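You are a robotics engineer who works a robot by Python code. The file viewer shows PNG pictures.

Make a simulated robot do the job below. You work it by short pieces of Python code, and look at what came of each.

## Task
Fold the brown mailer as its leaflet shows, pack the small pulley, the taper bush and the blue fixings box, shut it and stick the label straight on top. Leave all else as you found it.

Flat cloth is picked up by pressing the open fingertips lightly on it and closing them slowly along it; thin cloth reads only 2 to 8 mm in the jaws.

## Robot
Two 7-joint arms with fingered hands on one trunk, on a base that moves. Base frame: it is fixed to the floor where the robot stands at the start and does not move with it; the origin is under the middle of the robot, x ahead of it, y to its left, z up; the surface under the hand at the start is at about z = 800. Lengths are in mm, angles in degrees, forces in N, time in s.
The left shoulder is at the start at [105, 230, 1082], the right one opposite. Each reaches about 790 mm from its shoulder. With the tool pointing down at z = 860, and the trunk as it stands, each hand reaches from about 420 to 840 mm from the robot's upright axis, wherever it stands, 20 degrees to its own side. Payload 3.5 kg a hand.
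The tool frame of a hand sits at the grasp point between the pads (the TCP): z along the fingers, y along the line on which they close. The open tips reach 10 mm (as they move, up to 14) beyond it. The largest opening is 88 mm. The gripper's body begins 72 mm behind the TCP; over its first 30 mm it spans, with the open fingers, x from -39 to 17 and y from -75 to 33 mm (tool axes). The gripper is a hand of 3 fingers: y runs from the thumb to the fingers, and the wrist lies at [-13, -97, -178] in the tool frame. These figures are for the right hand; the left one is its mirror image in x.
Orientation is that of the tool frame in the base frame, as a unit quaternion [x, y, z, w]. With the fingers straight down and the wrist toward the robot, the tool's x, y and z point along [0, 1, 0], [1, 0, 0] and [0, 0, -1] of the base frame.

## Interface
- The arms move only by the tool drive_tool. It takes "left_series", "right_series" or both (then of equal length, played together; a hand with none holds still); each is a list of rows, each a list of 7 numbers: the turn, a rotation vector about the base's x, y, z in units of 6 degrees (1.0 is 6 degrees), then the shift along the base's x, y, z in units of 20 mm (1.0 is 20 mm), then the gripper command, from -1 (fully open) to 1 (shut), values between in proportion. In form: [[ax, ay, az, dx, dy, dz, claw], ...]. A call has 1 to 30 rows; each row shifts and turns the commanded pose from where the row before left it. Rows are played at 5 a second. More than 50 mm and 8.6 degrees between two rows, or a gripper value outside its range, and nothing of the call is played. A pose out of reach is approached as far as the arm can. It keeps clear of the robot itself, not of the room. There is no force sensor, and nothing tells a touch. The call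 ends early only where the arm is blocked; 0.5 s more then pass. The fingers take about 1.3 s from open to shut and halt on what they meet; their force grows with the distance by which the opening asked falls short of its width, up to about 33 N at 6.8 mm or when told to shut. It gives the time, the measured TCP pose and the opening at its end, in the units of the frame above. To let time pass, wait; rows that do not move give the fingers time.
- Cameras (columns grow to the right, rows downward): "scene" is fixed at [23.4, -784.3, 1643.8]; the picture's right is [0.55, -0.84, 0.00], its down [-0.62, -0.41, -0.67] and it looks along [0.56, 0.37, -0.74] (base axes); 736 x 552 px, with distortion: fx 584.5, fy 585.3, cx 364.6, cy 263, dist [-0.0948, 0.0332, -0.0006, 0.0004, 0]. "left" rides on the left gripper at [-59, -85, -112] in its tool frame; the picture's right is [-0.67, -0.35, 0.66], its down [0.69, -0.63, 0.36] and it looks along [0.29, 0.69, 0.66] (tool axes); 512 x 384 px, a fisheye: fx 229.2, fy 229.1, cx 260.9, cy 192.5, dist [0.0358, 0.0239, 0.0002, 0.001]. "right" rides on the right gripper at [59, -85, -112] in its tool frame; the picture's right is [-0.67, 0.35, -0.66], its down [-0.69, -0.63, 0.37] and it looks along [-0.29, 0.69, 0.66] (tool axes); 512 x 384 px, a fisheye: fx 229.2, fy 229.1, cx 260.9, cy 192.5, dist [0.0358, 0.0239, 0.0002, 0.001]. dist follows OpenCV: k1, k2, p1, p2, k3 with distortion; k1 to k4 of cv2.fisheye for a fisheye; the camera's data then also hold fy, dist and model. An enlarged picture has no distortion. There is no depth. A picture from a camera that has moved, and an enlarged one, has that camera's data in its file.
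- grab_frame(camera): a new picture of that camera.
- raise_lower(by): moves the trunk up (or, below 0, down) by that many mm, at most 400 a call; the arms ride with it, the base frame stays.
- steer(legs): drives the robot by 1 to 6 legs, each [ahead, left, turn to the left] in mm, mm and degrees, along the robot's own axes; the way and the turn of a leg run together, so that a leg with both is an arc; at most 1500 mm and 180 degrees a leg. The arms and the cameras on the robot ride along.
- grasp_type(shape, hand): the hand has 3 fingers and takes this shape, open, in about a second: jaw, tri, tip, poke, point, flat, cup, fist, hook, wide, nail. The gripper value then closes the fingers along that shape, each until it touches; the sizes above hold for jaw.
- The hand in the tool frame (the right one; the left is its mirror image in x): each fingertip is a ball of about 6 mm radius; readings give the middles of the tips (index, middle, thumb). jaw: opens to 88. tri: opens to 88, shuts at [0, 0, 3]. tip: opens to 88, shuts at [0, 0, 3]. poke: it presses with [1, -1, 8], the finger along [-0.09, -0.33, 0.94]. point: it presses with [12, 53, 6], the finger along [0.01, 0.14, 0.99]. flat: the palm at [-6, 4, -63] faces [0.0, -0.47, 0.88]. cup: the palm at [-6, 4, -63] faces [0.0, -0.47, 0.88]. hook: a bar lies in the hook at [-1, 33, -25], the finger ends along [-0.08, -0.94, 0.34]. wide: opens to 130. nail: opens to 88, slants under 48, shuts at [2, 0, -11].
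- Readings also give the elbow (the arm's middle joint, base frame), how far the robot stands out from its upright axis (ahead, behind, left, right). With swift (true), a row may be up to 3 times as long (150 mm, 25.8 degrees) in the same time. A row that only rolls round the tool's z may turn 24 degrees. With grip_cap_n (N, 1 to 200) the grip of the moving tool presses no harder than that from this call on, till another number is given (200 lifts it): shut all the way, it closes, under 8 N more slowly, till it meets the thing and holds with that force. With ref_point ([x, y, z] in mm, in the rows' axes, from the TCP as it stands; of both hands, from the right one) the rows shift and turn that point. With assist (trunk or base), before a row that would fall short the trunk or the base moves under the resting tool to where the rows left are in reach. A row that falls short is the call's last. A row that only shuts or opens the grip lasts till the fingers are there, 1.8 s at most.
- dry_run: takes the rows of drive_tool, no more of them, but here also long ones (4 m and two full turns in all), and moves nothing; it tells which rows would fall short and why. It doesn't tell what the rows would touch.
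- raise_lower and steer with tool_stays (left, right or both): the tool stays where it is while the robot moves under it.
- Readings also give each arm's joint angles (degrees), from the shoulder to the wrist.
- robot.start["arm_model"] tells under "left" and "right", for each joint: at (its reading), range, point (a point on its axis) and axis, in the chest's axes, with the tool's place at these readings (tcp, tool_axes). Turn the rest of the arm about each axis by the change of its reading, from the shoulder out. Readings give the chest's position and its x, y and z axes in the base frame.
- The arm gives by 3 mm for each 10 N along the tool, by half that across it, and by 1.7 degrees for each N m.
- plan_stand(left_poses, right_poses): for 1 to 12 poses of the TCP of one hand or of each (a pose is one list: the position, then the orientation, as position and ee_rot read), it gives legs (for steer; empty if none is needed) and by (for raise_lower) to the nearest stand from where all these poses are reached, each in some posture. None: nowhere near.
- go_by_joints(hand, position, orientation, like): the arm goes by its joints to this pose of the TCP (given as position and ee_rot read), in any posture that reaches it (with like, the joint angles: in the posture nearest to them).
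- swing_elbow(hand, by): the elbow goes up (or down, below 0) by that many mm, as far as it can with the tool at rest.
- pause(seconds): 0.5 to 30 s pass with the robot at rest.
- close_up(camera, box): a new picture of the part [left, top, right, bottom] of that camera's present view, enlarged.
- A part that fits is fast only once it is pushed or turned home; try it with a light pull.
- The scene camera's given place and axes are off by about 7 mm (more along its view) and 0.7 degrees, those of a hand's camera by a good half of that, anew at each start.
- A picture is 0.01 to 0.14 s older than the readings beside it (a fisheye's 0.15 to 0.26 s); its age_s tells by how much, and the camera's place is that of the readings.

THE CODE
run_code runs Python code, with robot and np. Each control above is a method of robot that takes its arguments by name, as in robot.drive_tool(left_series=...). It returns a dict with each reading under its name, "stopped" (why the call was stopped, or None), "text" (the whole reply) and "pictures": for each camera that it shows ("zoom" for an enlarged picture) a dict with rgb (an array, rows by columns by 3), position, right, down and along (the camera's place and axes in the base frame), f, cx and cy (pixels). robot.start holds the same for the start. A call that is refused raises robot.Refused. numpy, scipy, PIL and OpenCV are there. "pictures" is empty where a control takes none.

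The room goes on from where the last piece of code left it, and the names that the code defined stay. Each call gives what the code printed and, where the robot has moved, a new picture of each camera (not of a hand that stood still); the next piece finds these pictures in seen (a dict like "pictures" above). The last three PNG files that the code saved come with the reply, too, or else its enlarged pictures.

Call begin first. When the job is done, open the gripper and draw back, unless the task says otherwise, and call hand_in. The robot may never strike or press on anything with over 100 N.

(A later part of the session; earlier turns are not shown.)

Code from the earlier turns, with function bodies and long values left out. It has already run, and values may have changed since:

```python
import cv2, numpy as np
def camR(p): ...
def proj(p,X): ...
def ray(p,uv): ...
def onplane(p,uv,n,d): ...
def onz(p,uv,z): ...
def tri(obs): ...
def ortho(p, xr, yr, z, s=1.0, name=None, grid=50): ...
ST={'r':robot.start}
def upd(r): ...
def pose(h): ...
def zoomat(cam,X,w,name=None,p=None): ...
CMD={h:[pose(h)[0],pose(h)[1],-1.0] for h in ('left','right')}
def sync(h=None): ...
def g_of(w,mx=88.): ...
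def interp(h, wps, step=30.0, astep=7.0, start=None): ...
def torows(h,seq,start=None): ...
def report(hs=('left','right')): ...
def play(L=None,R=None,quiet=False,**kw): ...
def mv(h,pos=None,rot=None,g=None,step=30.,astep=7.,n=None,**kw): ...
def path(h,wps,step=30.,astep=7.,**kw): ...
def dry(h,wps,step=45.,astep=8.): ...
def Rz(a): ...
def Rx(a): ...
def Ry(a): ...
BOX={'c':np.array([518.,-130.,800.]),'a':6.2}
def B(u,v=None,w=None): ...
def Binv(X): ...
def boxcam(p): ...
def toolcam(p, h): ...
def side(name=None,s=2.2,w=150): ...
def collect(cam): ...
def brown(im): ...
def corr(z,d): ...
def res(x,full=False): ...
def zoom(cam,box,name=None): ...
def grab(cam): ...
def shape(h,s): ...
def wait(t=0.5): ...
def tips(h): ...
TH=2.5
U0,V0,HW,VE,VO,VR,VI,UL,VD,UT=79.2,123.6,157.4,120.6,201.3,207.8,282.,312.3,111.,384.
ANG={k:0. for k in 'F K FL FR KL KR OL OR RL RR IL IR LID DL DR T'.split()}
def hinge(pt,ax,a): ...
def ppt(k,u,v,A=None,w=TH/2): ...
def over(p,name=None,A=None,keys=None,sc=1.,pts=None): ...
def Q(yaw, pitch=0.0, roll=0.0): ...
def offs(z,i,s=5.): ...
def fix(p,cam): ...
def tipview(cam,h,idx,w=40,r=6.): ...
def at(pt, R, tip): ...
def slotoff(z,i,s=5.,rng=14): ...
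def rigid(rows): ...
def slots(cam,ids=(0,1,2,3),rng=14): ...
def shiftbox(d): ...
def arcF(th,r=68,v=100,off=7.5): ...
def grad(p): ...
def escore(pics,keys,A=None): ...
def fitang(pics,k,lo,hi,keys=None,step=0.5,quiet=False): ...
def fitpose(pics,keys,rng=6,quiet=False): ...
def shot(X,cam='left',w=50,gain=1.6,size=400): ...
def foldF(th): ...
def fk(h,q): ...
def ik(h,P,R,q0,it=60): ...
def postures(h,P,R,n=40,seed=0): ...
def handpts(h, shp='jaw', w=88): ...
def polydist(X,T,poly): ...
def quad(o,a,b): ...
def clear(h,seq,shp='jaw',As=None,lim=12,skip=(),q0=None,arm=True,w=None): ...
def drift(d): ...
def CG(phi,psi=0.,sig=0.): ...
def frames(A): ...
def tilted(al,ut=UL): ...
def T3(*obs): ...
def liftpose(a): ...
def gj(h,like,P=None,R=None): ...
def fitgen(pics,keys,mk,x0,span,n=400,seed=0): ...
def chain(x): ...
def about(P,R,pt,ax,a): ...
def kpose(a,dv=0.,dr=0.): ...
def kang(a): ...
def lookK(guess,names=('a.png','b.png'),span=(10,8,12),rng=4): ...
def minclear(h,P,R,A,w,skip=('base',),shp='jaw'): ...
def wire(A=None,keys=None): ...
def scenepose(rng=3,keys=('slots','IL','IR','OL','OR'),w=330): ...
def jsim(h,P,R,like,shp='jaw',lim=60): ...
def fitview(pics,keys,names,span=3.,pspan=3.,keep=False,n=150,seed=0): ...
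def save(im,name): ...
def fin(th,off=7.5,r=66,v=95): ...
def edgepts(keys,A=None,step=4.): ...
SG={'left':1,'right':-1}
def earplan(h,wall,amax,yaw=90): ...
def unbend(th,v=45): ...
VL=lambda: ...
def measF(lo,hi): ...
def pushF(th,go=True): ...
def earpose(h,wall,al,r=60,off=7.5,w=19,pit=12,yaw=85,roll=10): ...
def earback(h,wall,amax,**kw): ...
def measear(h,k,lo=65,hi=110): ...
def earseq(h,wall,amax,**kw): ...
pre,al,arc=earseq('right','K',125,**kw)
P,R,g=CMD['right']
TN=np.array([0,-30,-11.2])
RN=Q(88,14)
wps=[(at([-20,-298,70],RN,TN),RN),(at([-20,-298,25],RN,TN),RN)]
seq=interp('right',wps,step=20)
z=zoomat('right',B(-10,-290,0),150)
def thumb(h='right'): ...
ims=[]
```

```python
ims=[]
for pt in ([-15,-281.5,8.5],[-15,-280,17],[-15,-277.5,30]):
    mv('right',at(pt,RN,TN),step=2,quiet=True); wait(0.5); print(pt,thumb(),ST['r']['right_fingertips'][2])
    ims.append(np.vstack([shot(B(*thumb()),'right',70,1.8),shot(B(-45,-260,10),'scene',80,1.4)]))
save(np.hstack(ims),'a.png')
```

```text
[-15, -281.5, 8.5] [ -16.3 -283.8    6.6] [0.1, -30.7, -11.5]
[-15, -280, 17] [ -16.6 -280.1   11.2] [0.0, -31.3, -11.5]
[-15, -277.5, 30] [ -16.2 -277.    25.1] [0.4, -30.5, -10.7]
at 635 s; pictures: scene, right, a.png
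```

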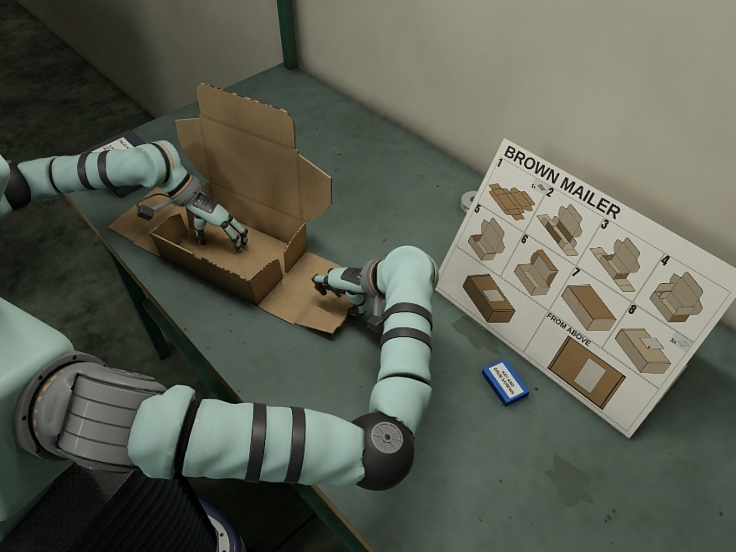

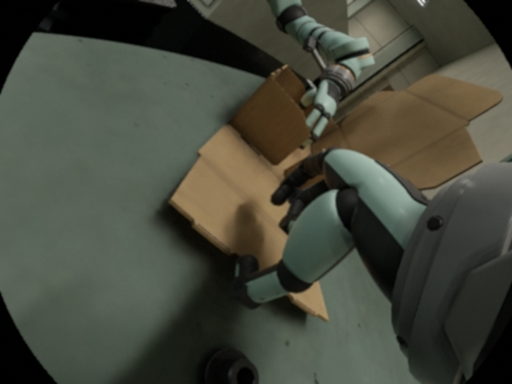

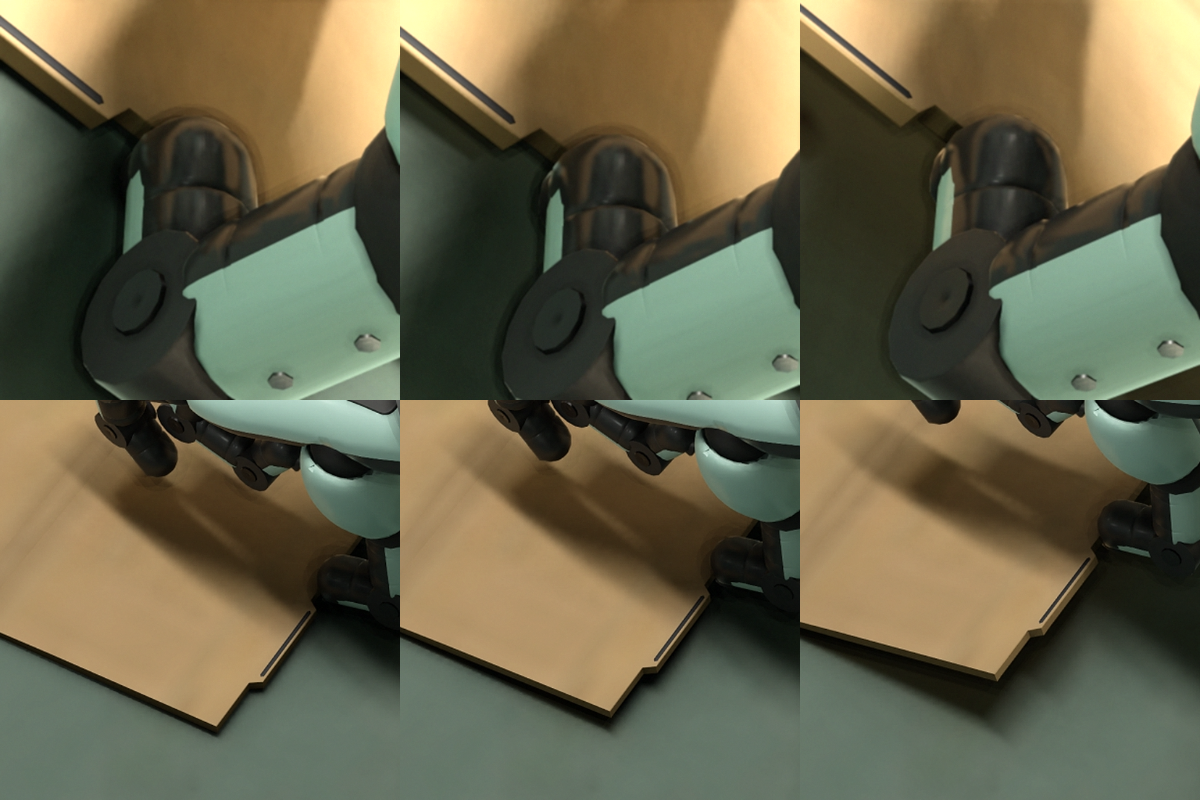

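```python
def sideA(n,to,be): return {**ANG,'O'+n:to,'R'+n:be/2,'I'+n:be/2}
def endpt(n,to,be,r=VI,u=0,w=TH/2): 
    s=1 if n=='L' else -1; return ppt('I'+n,u,s*r,sideA(n,to,be),w)
states=[(1,22),(3,30),(5,38),(8,45),(12,52),(17,57),(23,60),(30,62),(37,62),(45,62)]
OFF=np.array([-15,2.,8.7])
seq=interp('right',[(at(endpt('R',*s)+OFF,RN,TN),RN) for s in states],step=7)
play(R=seq); wait(0.5); print(thumb())
def looks(n,guess,span=(10,15),name='a.png',cams=('scene',),w=170):
    s=1 if n=='L' else -1; pics=[zoomat(c,B(0,s*140,70),w if c=='scene' else 220) for c in cams]
    A=fitgen(pics,['O'+n,'R'+n,'I'+n],lambda x:sideA(n,*x),guess,span,n=200); ANG.update(A); over(pics[0],name,sc=1 if cams[0]=='scene' else 1.4); return pics
looks('R',[45,62],cams=('scene','right'));
```

```text
right pos [ 524.7 -263.4  932.9] err [-0.6  2.4 -6. ] rot err [-0.7  0.2  0.2] w 47.4 j [ 67  66 -36 101 139 -80 -21] elb [ 334 -592 1011]
[ -14.1 -155.5  136.3]
fit [48.2 63.6] score 230 start 159
at 641 s; pictures: scene, right, a.png
```

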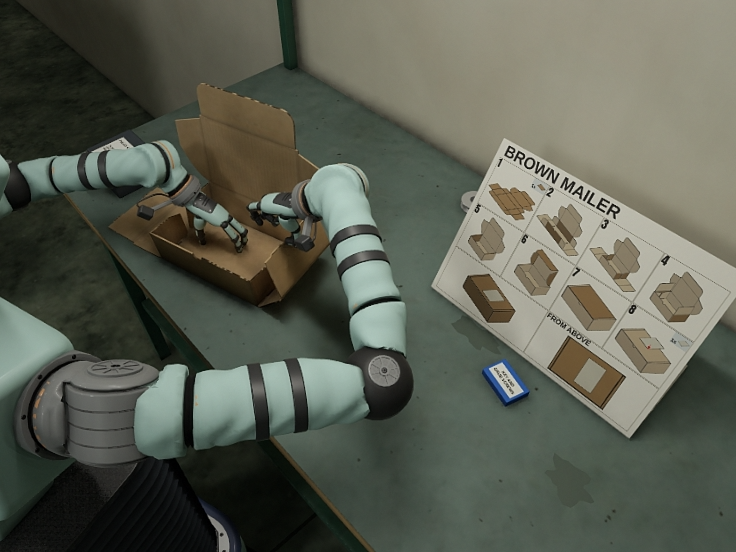

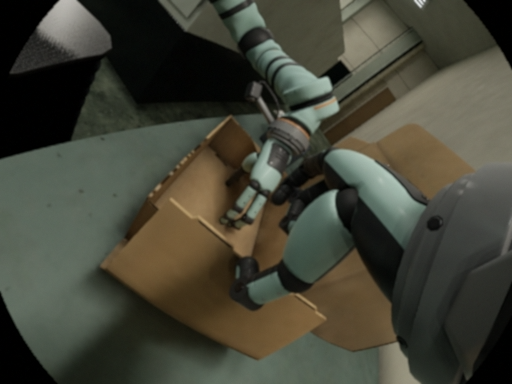

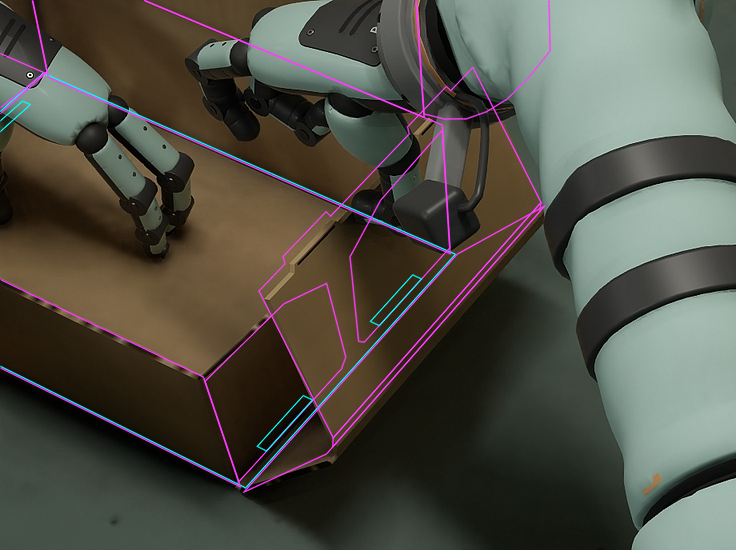

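```python
states=[(52,60),(59,58),(66,57),(73,56),(80,56),(86,58),(89,62)]
seq=interp('right',[(at(endpt('R',*s)+OFF,RN,TN),RN) for s in states],step=7)
clear('right',seq[-1:],'nail',As=[sideA('R',89,62)],lim=15)
print('index',Binv(seq[-1][0]+seq[-1][1].apply([0,30,-11])), 'left knuckles',Binv(pose('left')[0]+pose('left')[1].apply([0,26,-69])))
play(R=seq); wait(1); print(thumb())
looks('R',[86,66],cams=('scene','right','left'));
```

```text
right 1 rows; ik err 0.0 q [ 75  53 -43 100 125 -73 -12] | thumbtip/IR 1.0@0, thumb/IR 9.6@0
index [-12.97   3.42 143.56] left knuckles [11.95 15.02 80.74]
right pos [ 519.4 -161.2  921. ] err [-1.9  3.1 -5. ] rot err [-0.6  0.2  0.2] w 47.9 j [ 75  53 -43 101 124 -73 -11] elb [ 380 -526  999]
[-16.2 -51.8 124.4]
fit [91.7 81.6] score 162 start 99
at 647 s; pictures: scene, right, a.png
```

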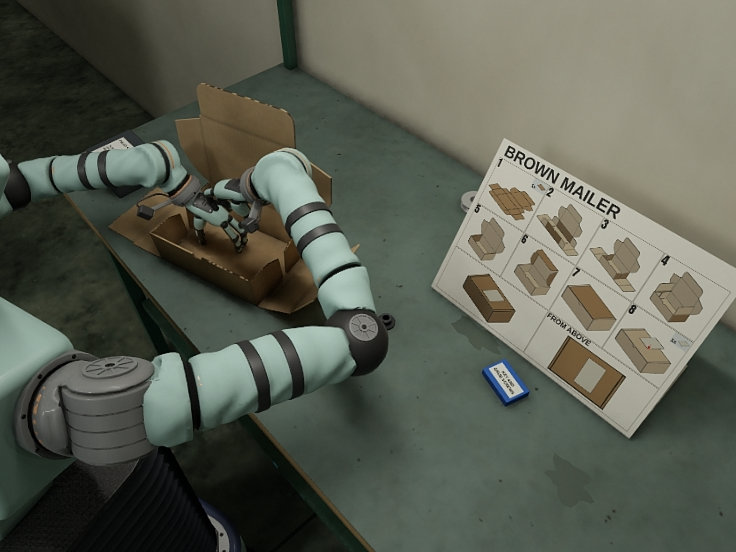

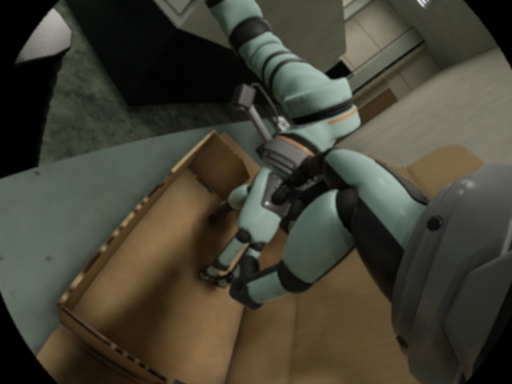

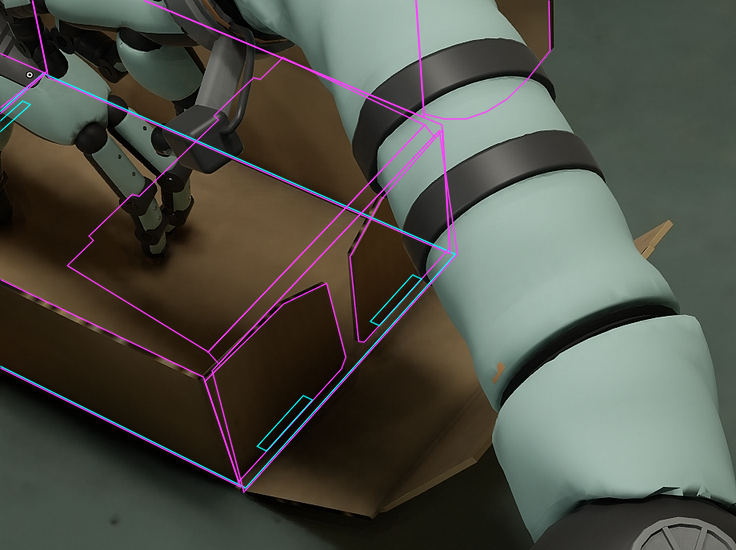

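```python
ANG.update(sideA('R',20,25))
P,R,g=CMD['right']; wps=[(P+[0,-20,30],R),(B(-20,-290,170),Q(88,14))]
seq=interp('right',wps); clear('right',seq,'nail',lim=20); play(R=seq); shape('right','jaw'); wait(0.5)
pics=[zoomat('right',B(0,-190,40),230),zoomat('scene',B(0,-160,40),170)]
A=fitgen(pics,['OR','RR','IR'],lambda x:sideA('R',*x),[20,25],[12,18],n=300); ANG.update(A); over(pics[0],'a.png',sc=1.4); over(pics[1],'b.png');
```

```text
right 11 rows; ik err 0.4 q [  55   80  -20   86  163 -104  -31] | 
right pos [ 526.  -430.4  965.6] err [ 0.2  0.9 -4.8] rot err [-0.6  0.1  0.2] w 47.9 j [  56   82  -24   88  164 -101  -34] elb [ 268 -642 1049]
fit [26.1 22. ] score 318 start 106
at 651 s; pictures: scene, right, a.png, b.png
```

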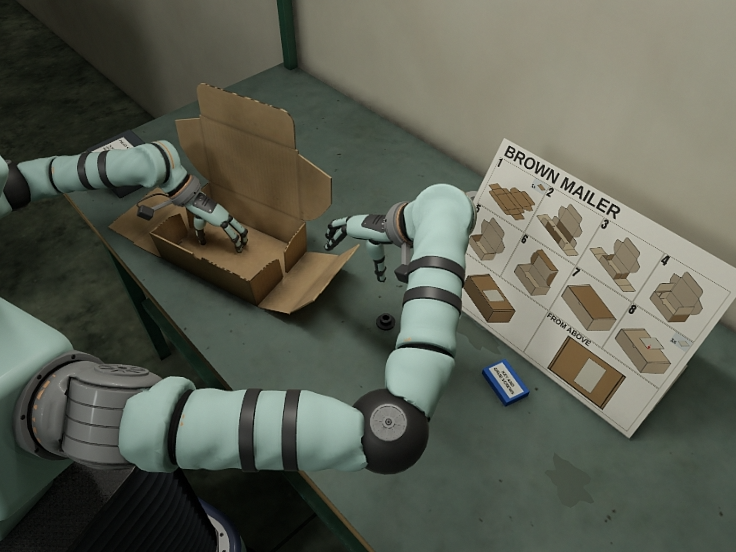

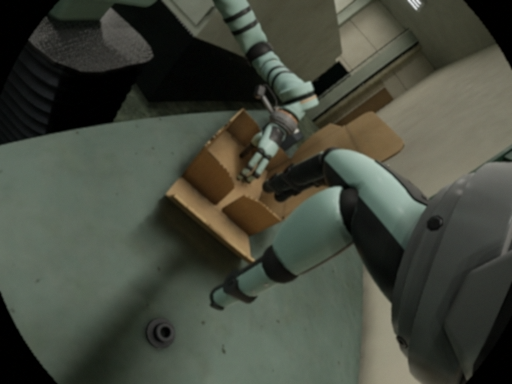

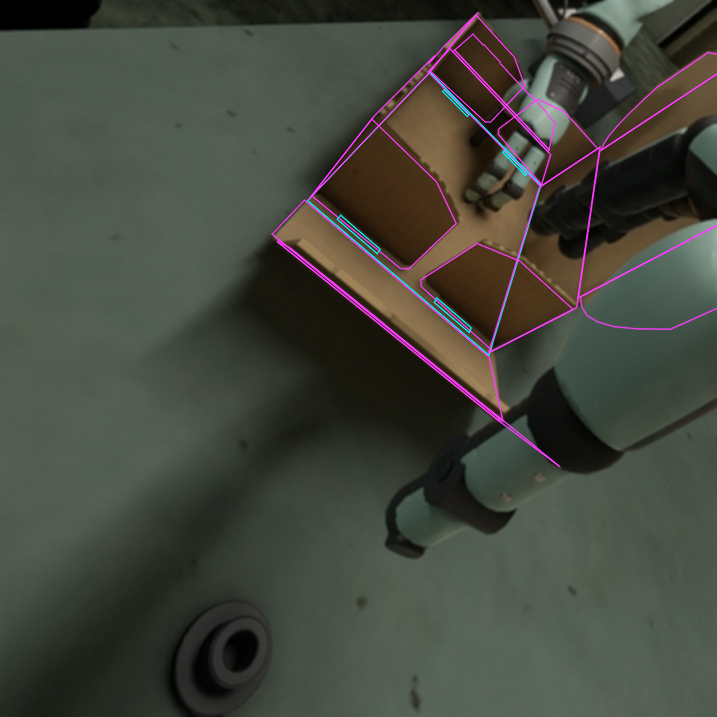

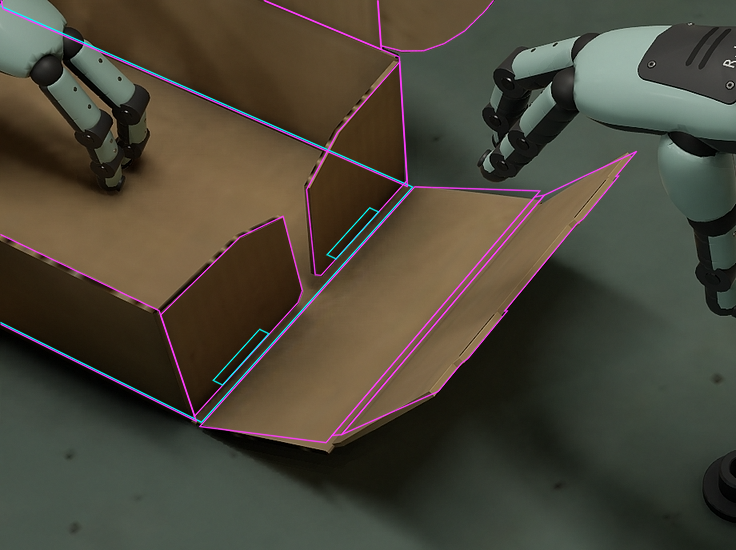

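```python
ANG.update(sideA('R',24,26))
upd(robot.swing_elbow(hand='right',by=110)); report(['right'])
CMD['right'][0]=CMD['right'][0]+np.array([-1,2,-5.2])
def ballF(n,to,be,r=55,off=6.3): return endpt(n,to,be,VR+r,0,-off)
def pushpose(h,to,be,pit=20,yaw=88,off=6.3,r=55,u=0):
    n='L' if h=='left' else 'R'; R=Q(-SG[h]*yaw,pit); return (at(ballF(n,to,be,r,off)+[u,0,0],R,[2*SG[h],49.5,2.5]),R,-1.)
def pinchpose(h,be,pit,to=90,r=55,sq=0.,u=0,vt=131.4):
    n='L' if h=='left' else 'R'; s=SG[h]; F=ballF(n,to,be,r); hd=vt-s*F[1]; Tm=np.array([0,s*vt,F[2]-hd*np.tan(np.radians(pit))]); d=np.linalg.norm(F-Tm)
    R=Q(-s*90,pit); return (at((F+Tm)/2+[u,0,0],R,[1*s,0,3]),R,g_of(max(0,d-13-sq)))
ST1=[(26,30),(30,38),(35,44),(40,48),(46,50),(52,52),(59,52),(65,52),(72,52),(78,52),(84,53),(88,56),(90,64),(90,73),(90,82),(90,90)]
pre=[pushpose('right',24,26,off=16,r=105,yaw=80),pushpose('right',24,26,off=16,yaw=80)]
arc=[pushpose('right',a,b,yaw=min(88,80+i)) for i,(a,b) in enumerate(ST1)]
q=clear('right',interp('right',pre),lim=15); q=clear('right',arc,As=[sideA('R',*s) for s in ST1],lim=15,q0=q)
PF=[(90,20),(100,19),(110,17),(120,15),(130,13),(140,11),(150,8),(160,5),(170,2),(180,0)]
pf=[pinchpose('right',b,p) for b,p in PF]; clear('right',pf,As=[sideA('R',90,b) for b,p in PF],lim=10,q0=q)
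print([round((1-x[2])*44) for x in pf], [Binv(x[0]).round(0)[1:].tolist() for x in pf]); print(dry('right',pre+arc[::3]+pf[::3]))
```

```text
right pos [ 526.2 -430.8  965.7] err [ 0.4  0.5 -4.7] rot err [-0.6  0.2  0.2] w 82.6 j [  56   82  -24   88  164 -101  -34] elb [ 271 -641 1049]
right 5 rows; ik err 0.2 q [ 42  78 -28  86 159 -80 -55] | middle/IR -1.7@4, middletip/IR 1.2@4, index/IR 3.8@4, indextip/IR 4.9@4
right 16 rows; ik err 0.4 q [ 62  64 -41  96 140 -68 -38] | middle/IR -7.8@0, middletip/IR -7.0@0, index/IR -4.1@0, indextip/IR -3.3@0
right 10 rows; ik err 0.5 q [ 72  61 -54  95 127 -75 -26] | indextip/IR -4.6@9, thumbtip/OR -4.4@9, middletip/IR -3.2@9, thumbtip/FR -1.7@9, thumbtip/KR 0.3@9, index/IR 1.5@9, indextip/OR 1.9@9, thumbtip/IR 2.1@9, thumb/OR 2.7@9, indextip/FR 2.8@9, middletip/KR 2.8@9, middletip/OR 3.3@9, thumb/FR 3.9@9, thumbtip/RR 4.1@0, thumb/KR 5.7@9, thumb/RR 6.2@1, indextip/KR 7.6@9, index/OR 8.0@9, middle/IR 8.0@9, index/FR 8.9@9, thumb/IR 9.2@9
[59, 59, 57, 54, 49, 43, 36, 27, 18, 9] [[-99.0, 82.0], [-98.0, 72.0], [-99.0, 64.0], [-100.0, 55.0], [-102.0, 48.0], [-104.0, 41.0], [-108.0, 36.0], [-112.0, 32.0], [-116.0, 29.0], [-120.0, 27.0]]
every row is in reach
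right fingertips at the last pose, as now bent (base frame): [[531.0, -214.0, 824.0], [545.0, -210.0, 823.0], [540.0, -311.0, 827.0]]
at 652 s; pictures: scene
```

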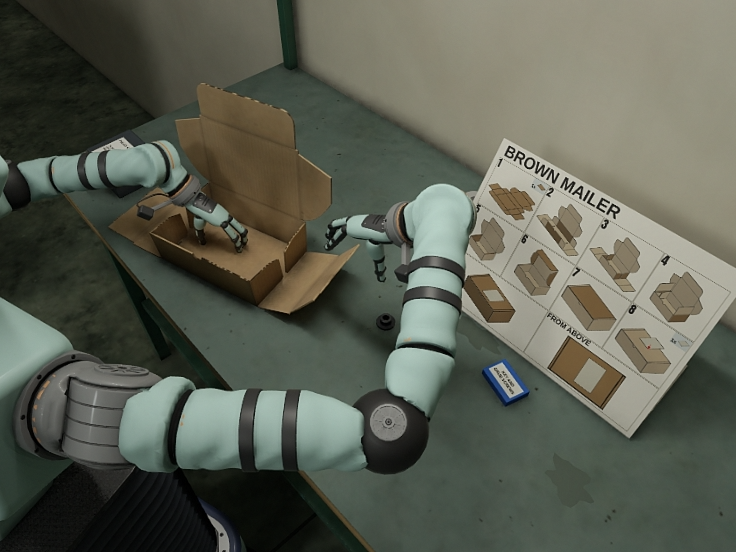

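```python
pre=[pushpose('right',24,26,off=22,r=105,yaw=80,pit=26),pushpose('right',24,26,off=20,yaw=80,pit=26)]
arc=[pushpose('right',a,b,yaw=min(88,80+i),pit=max(20,26-i)) for i,(a,b) in enumerate(ST1)]
clear('right',interp('right',pre),lim=25)
path('right',pre,step=20); play(R=interp('right',arc[:11],step=12)); wait(0.5)
pics=looks('R',[82,55],cams=('scene','right','left')); over(pics[1],'b.png',sc=1.4);
```

```text
right 6 rows; ik err 0.2 q [ 37  73 -19  82 160 -84 -56] | middle/IR 4.4@5, middletip/IR 6.6@5, index/IR 9.7@5, indextip/IR 10.5@5, thumbtip/table 15.4@5
right pos [ 535.3 -440.   845.2] err [-0.8 -3.2 -1. ] rot err [-0.6  0.1  0.2] w 82.6 j [ 33  62  -3  84 150 -96 -43] elb [ 240 -625  927]
right pos [ 535.4 -282.2  915.5] err [-0.8  0.2  2. ] rot err [-0.5  0.1  0.3] w 82.5 j [ 55  57 -19  97 138 -90 -22] elb [ 320 -579  947]
fit [83.5 51.2] score 350 start 285
at 659 s; pictures: scene, right, a.png, b.png
```

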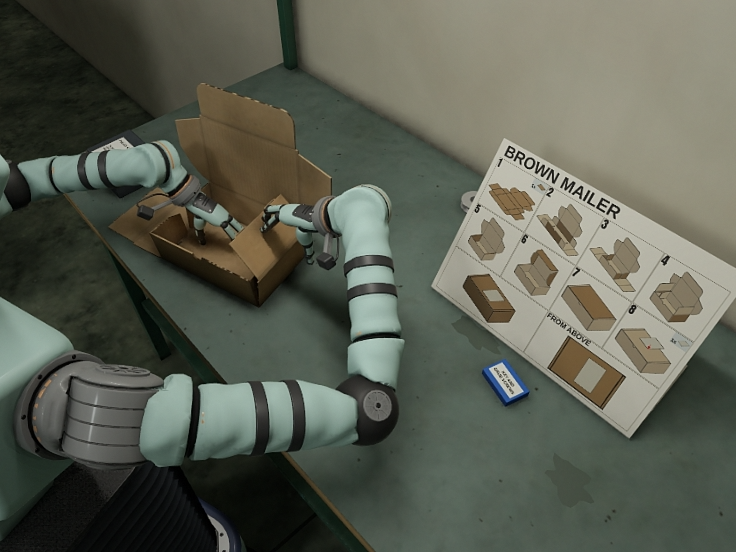

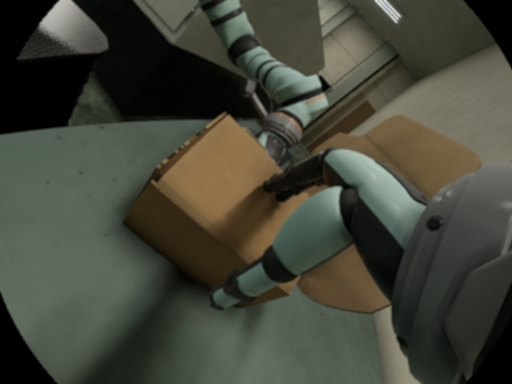

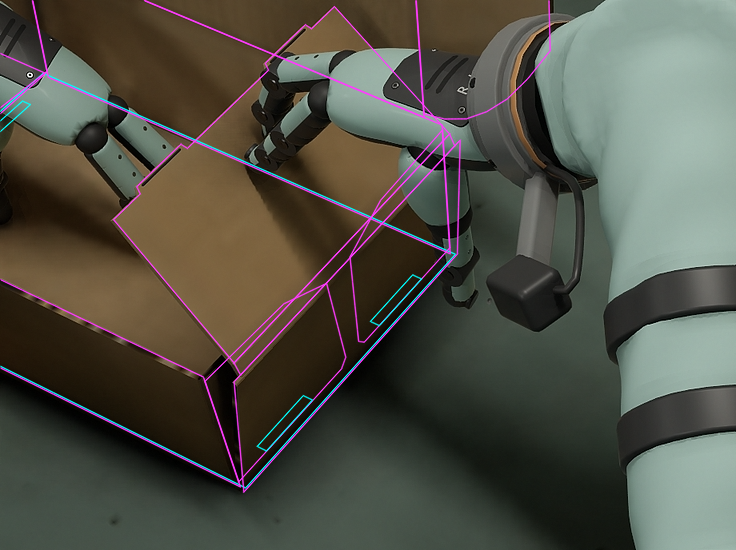

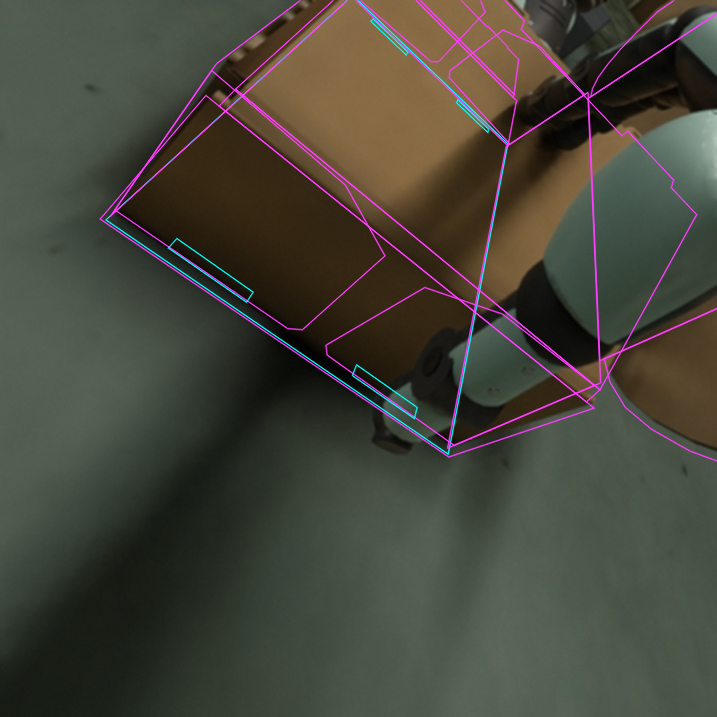

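```python
dv=Rz(BOX['a']).apply([0,1.5,0])
sh=lambda s:[(p+dv,R,g) for p,R,g in s]
play(R=interp('right',sh(arc[11:]),step=10)); wait(0.5)
play(R=interp('right',[x+(6,) for x in sh(pf[:1])])); wait(0.8); print(Binv(tips('right')).round(1))
pics=looks('R',[89,90],span=(4,10),cams=('scene','right','left'),w=130); over(pics[1],'b.png',sc=1.4); zoomat('scene',B(-76,-120,75),40,'c.png');
```

```text
right pos [ 532.2 -251.4  877.7] err [-2.7 -0.8  0.8] rot err [-0.3  0.3  0.2] w 86.9 j [ 53  52 -22  98 130 -85 -24] elb [ 327 -559  928]
right pos [ 537.1 -237.   882.7] err [0.  0.9 0.6] rot err [-0.3  0.2 -0. ] w 58.8 j [ 56  50 -23  96 131 -86 -24] elb [ 333 -549  928]
[[  -6.3  -61.7   92. ]
 [   7.7  -60.1   92.5]
 [  -2.  -129.4   67.3]]
fit [95.  82.3] score 272 start 238
at 664 s; pictures: scene, right, a.png, b.png, c.png
```

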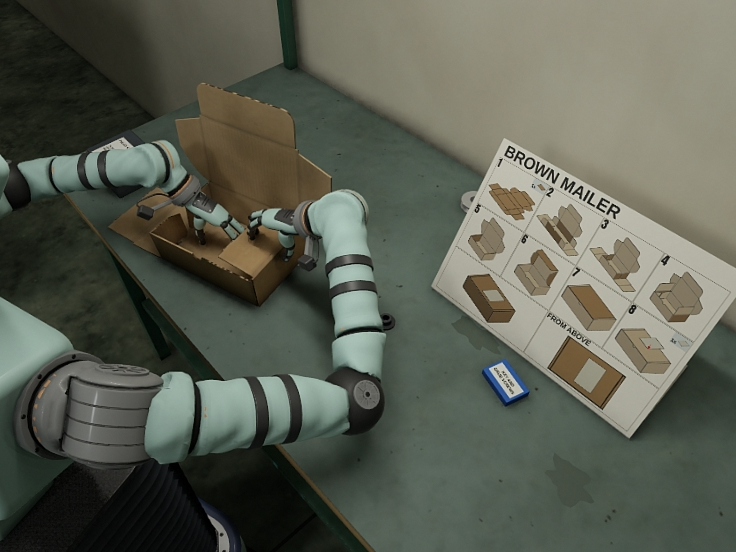

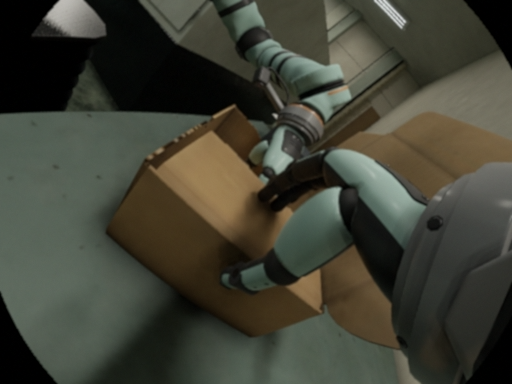

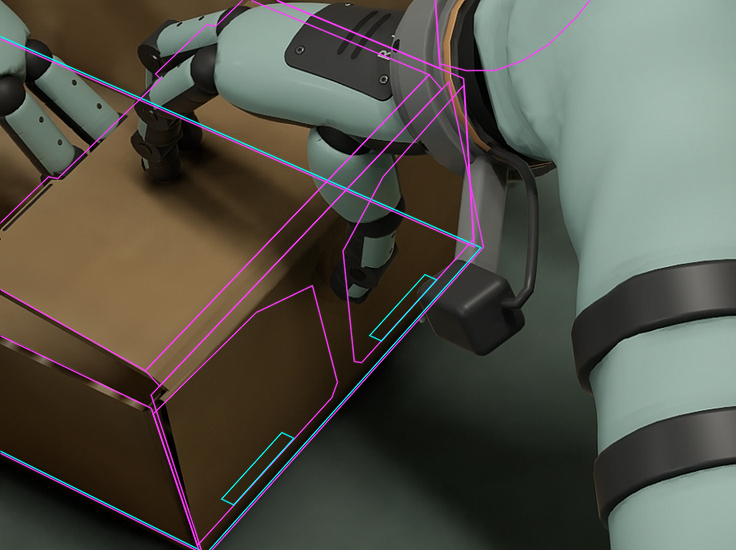

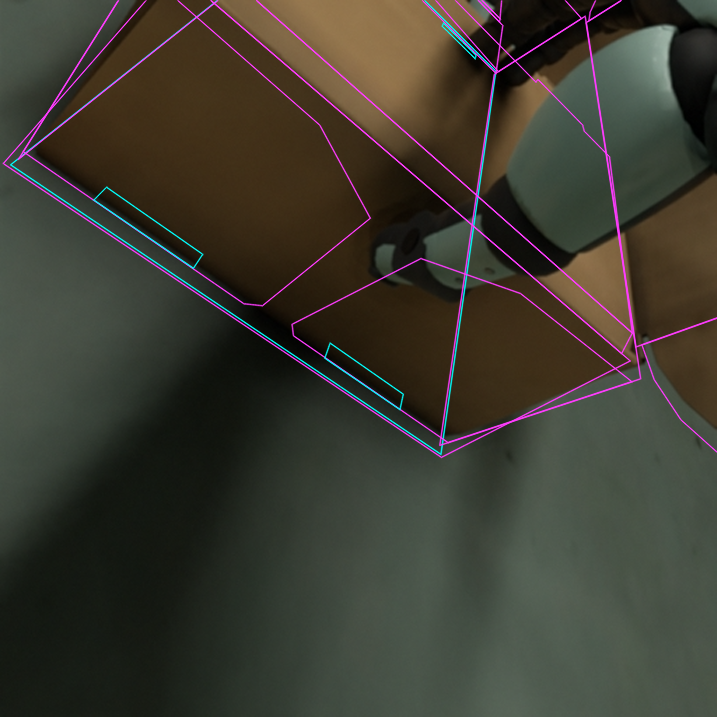

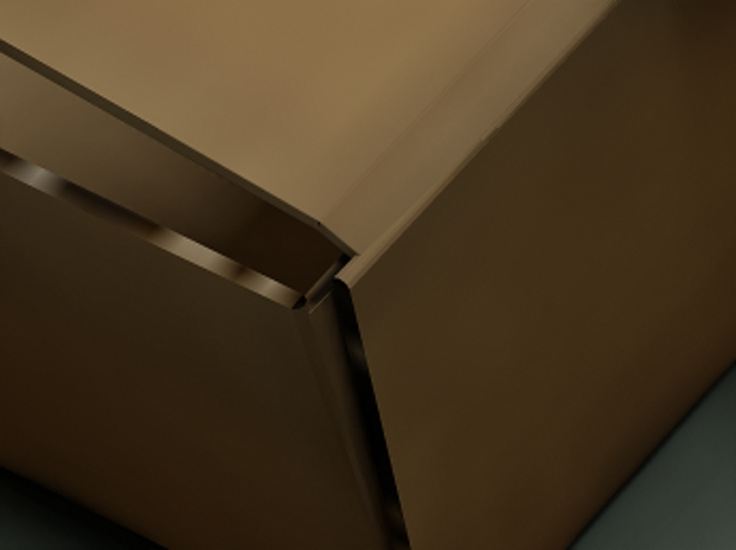

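```python
dv=Rz(BOX['a']).apply([0,2.5,0])
play(R=interp('right',[x+(3,) for x in sh(pf[1:7])])); wait(0.8); print(Binv(tips('right')).round(1))
ANG.update(sideA('R',90,150))
z=zoomat('left',B(0,-100,35),170); over(z,'a.png',sc=1.4,keys=['base','IR','RR']); zoomat('scene',B(-50,-110,55),80,'b.png');
```

```text
right pos [ 535.7 -246.9  837.3] err [-1.7 -1.   0.5] rot err [-0.4  0.3  0.3] w 32.4 j [ 58  51 -30  95 124 -89 -20] elb [ 340 -544  934]
[[  -7.8  -80.9   37.2]
 [   6.2  -81.7   36.2]
 [  -2.1 -124.7   32.2]]
at 669 s; pictures: scene, right, a.png, b.png
```

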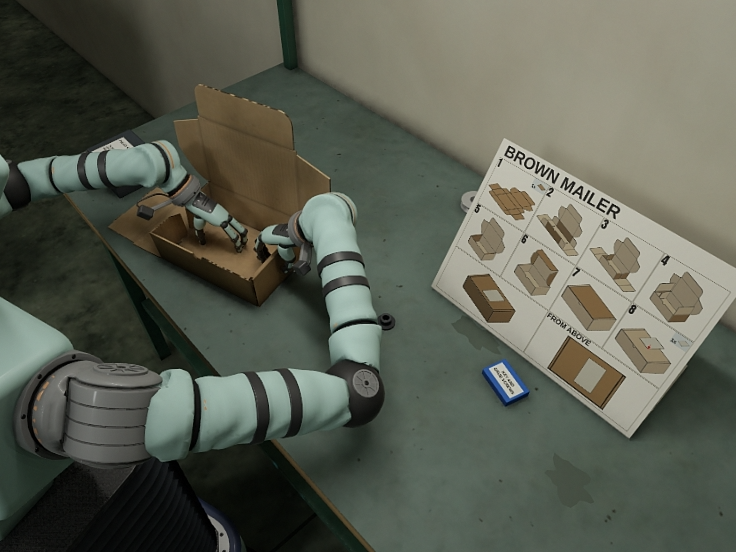

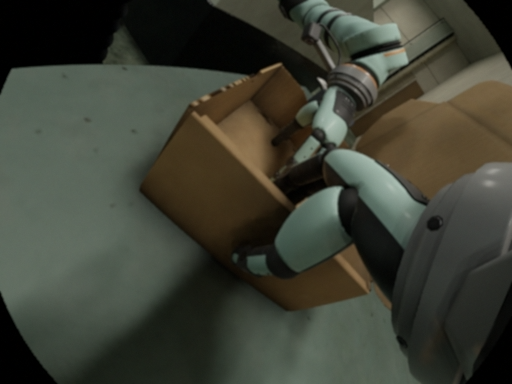

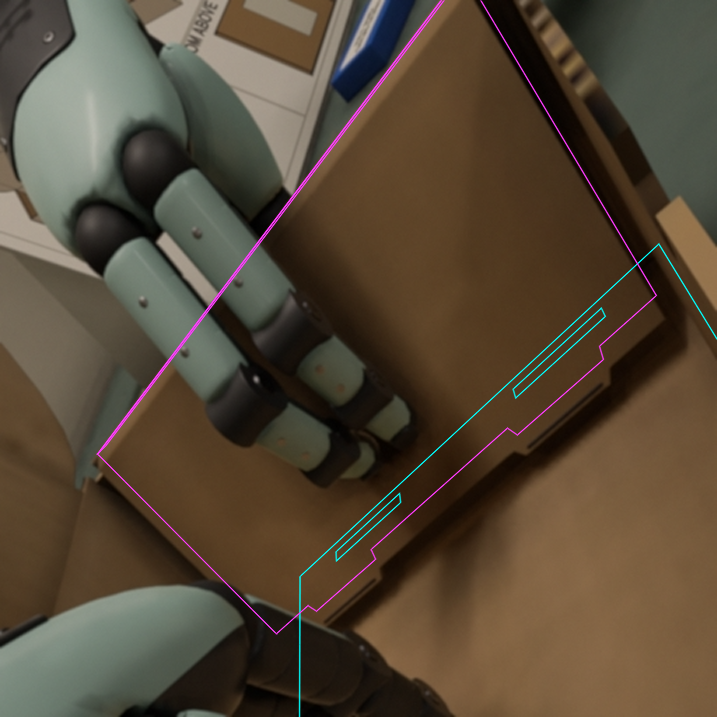

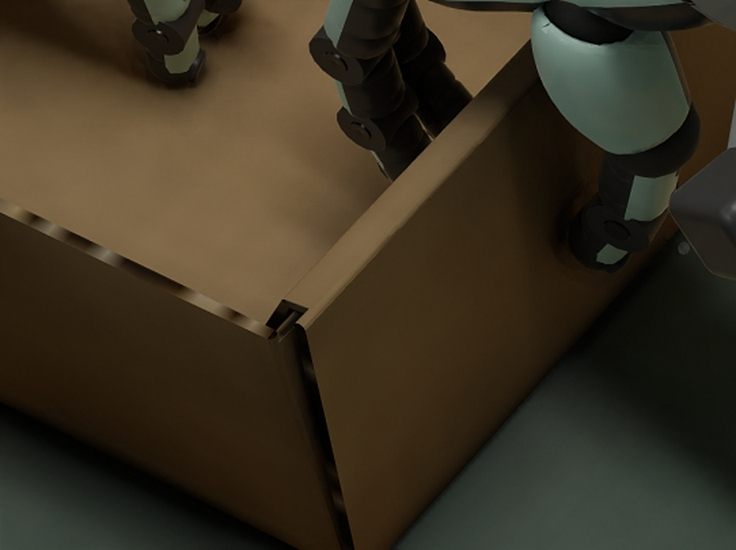

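```python
dv=Rz(BOX['a']).apply([0,4.5,0])
play(R=interp('right',[x+(4,) for x in sh(pf[7:])]),grip_cap_n=15); wait(0.8); print(Binv(tips('right')).round(1))
zoomat('left',B(0,-105,20),130,'a.png')
mv('right',g=1.,n=1); wait(1); print(Binv(tips('right')).round(1))
zoomat('left',B(0,-105,20),130,'b.png'); zoomat('scene',B(-50,-110,55),80,'c.png');
```

```text
right pos [ 536.5 -250.7  833.8] err [-1.3  5.9  6.5] rot err [0.1 0.2 0.2] w 25.3 j [ 62  52 -35  96 122 -92 -16] elb [ 350 -543  948]
[[  -6.7  -90.8   30.4]
 [   5.8  -90.3   29.9]
 [  -2.5 -123.5   32.3]]
right pos [ 536.7 -250.9  833.8] err [-1.1  5.7  6.5] rot err [0.3 0.1 0.4] w 25.3 j [ 62  52 -35  96 121 -92 -15] elb [ 350 -543  948]
[[  -6.7  -90.8   30.5]
 [   5.8  -90.3   30. ]
 [  -2.5 -123.5   32.4]]
at 674 s; pictures: scene, right, a.png, b.png, c.png
```

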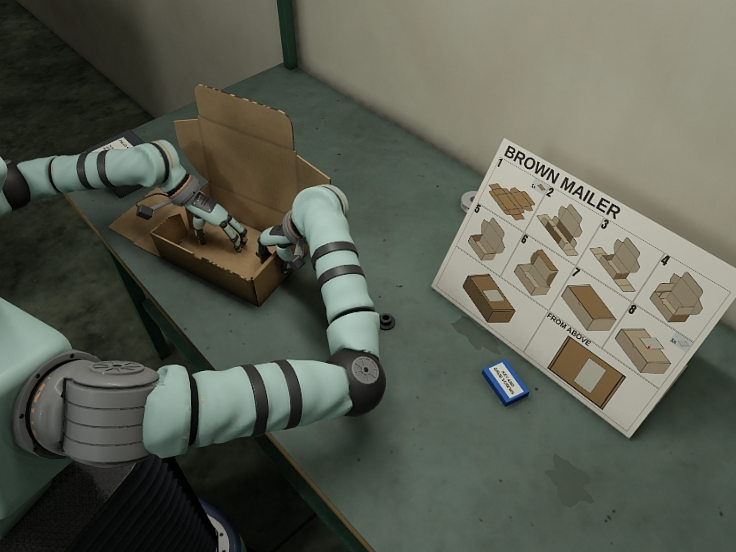

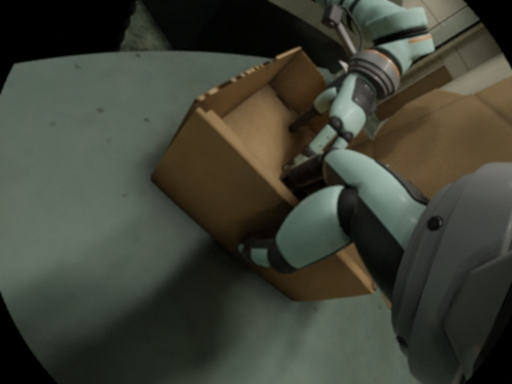

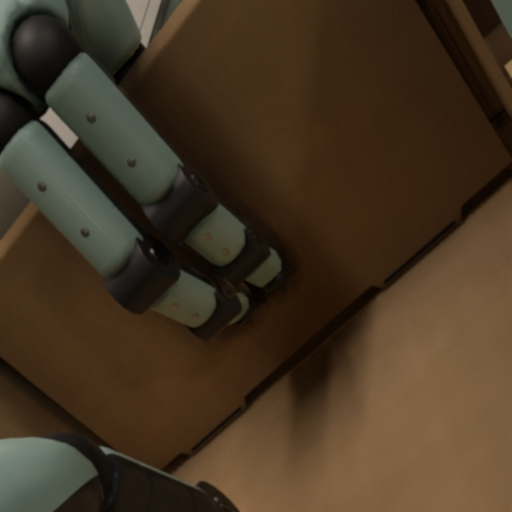

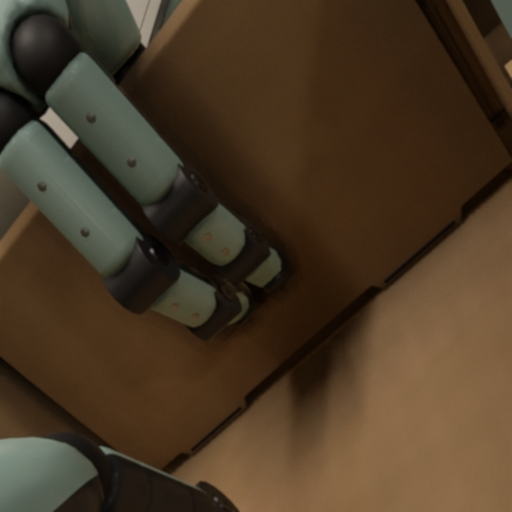

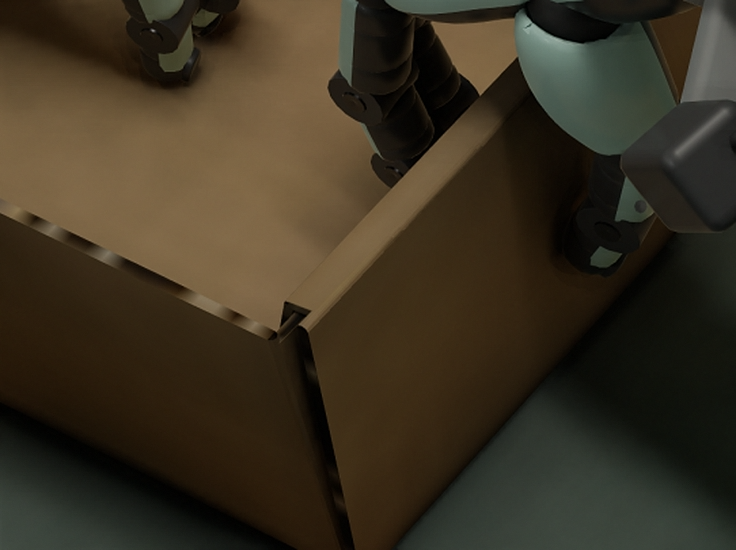

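```python
P,R,g=CMD['right']; ims=[]
for dz_,dv_ in ((5,2),(8,3),(10.5,3)):
    mv('right',P+Rz(BOX['a']).apply([0,dv_,dz_]),step=2); wait(0.8); print(Binv(tips('right')).round(1).tolist())
    ims.append(shot(B(0,-105,15),'left',130,1.5,512))
    if ST['r']['right_width']<13: break
save(np.hstack(ims),'a.png'); zoomat('scene',B(-50,-110,55),80,'c.png');
```

```text
right pos [ 537.1 -251.9  833.7] err [-0.7  2.7  1.4] rot err [-0.1  0.2  0.5] w 24.7 j [ 62  52 -35  96 122 -93 -15] elb [ 352 -542  951]
[[-6.5, -92.2, 32.5], [6.1, -91.2, 29.8], [-2.1, -124.4, 32.5]]
right pos [ 535.9 -251.6  834.1] err [-1.8  2.  -1.2] rot err [-0.4  0.5  0.5] w 24.3 j [ 62  52 -35  96 122 -93 -14] elb [ 352 -545  950]
[[-7.8, -92.0, 32.7], [6.1, -91.9, 30.8], [-2.7, -124.2, 32.5]]
right pos [ 535.7 -251.9  834.5] err [-2.   1.7 -3.3] rot err [-0.5  0.6  0.4] w 24.1 j [ 63  52 -35  96 122 -93 -14] elb [ 349 -542  952]
[[-8.0, -92.3, 33.2], [5.9, -92.2, 31.3], [-3.0, -124.5, 33.0]]
at 679 s; pictures: scene, a.png, c.png
```

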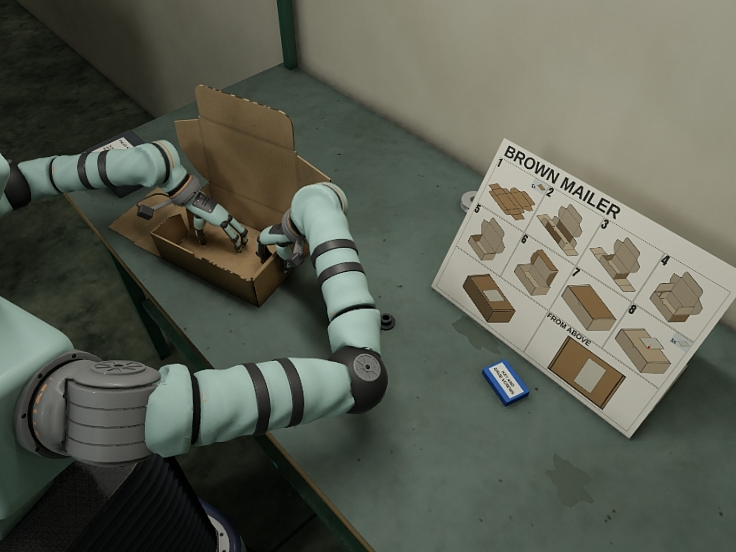

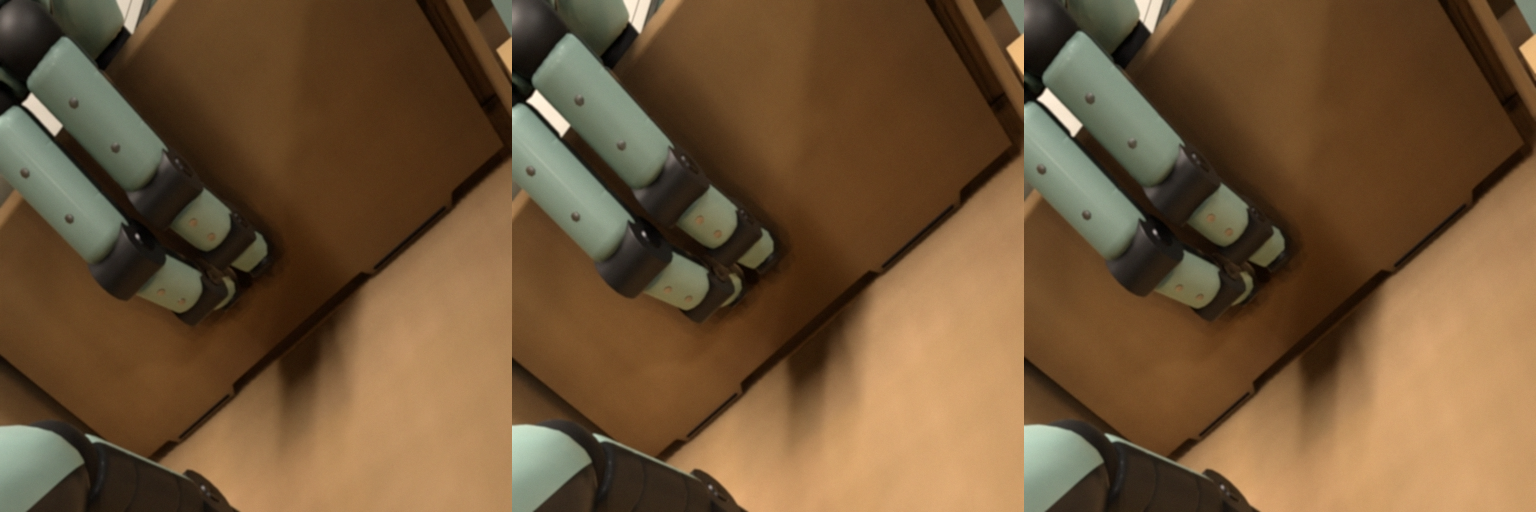

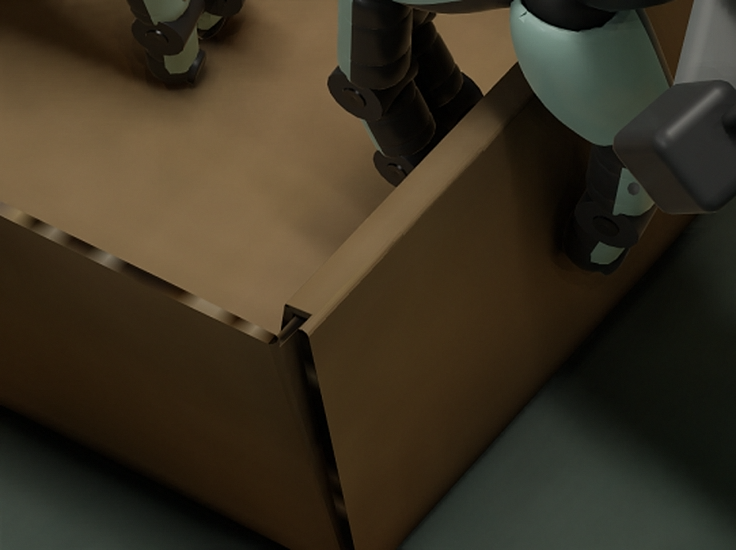

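```python
P,R,g=CMD['right']; P=P-np.array([0,0,2.]); piv=Binv(P+R.apply([0,-17,3])); ims=[]
mv('right',P,quiet=True)
for a,cap in ((3,22),(6,22),(9,28)):
    P2,R2=about(P,R,piv,(1,0,0),a)
    mv('right',P2,R2,n=3,grip_cap_n=cap); wait(1); print(Binv(tips('right')).round(1).tolist())
    ims.append(shot(B(0,-105,15),'left',130,1.5,512))
    if ST['r']['right_width']<14: break
save(np.hstack(ims),'a.png'); zoomat('scene',B(-50,-110,55),80,'c.png');
```

```text
right pos [ 536.4 -254.1  836. ] err [-1.3 -0.3 -0.7] rot err [-0.8  0.1  0.1] w 18.2 j [ 60  51 -32  96 122 -93 -16] elb [ 342 -543  945]
[[-5.7, -100.6, 34.0], [6.0, -99.8, 33.8], [-1.5, -124.0, 34.5]]
right pos [ 537.  -255.5  836.2] err [-0.7 -1.4 -1.4] rot err [-0.8  0.3  0.1] w 9.9 j [ 58  51 -30  96 123 -92 -18] elb [ 342 -551  937]
[[-7.4, -104.8, 33.9], [6.6, -104.9, 33.7], [-2.0, -120.9, 34.2]]
at 684 s; pictures: scene, right, a.png, c.png
```

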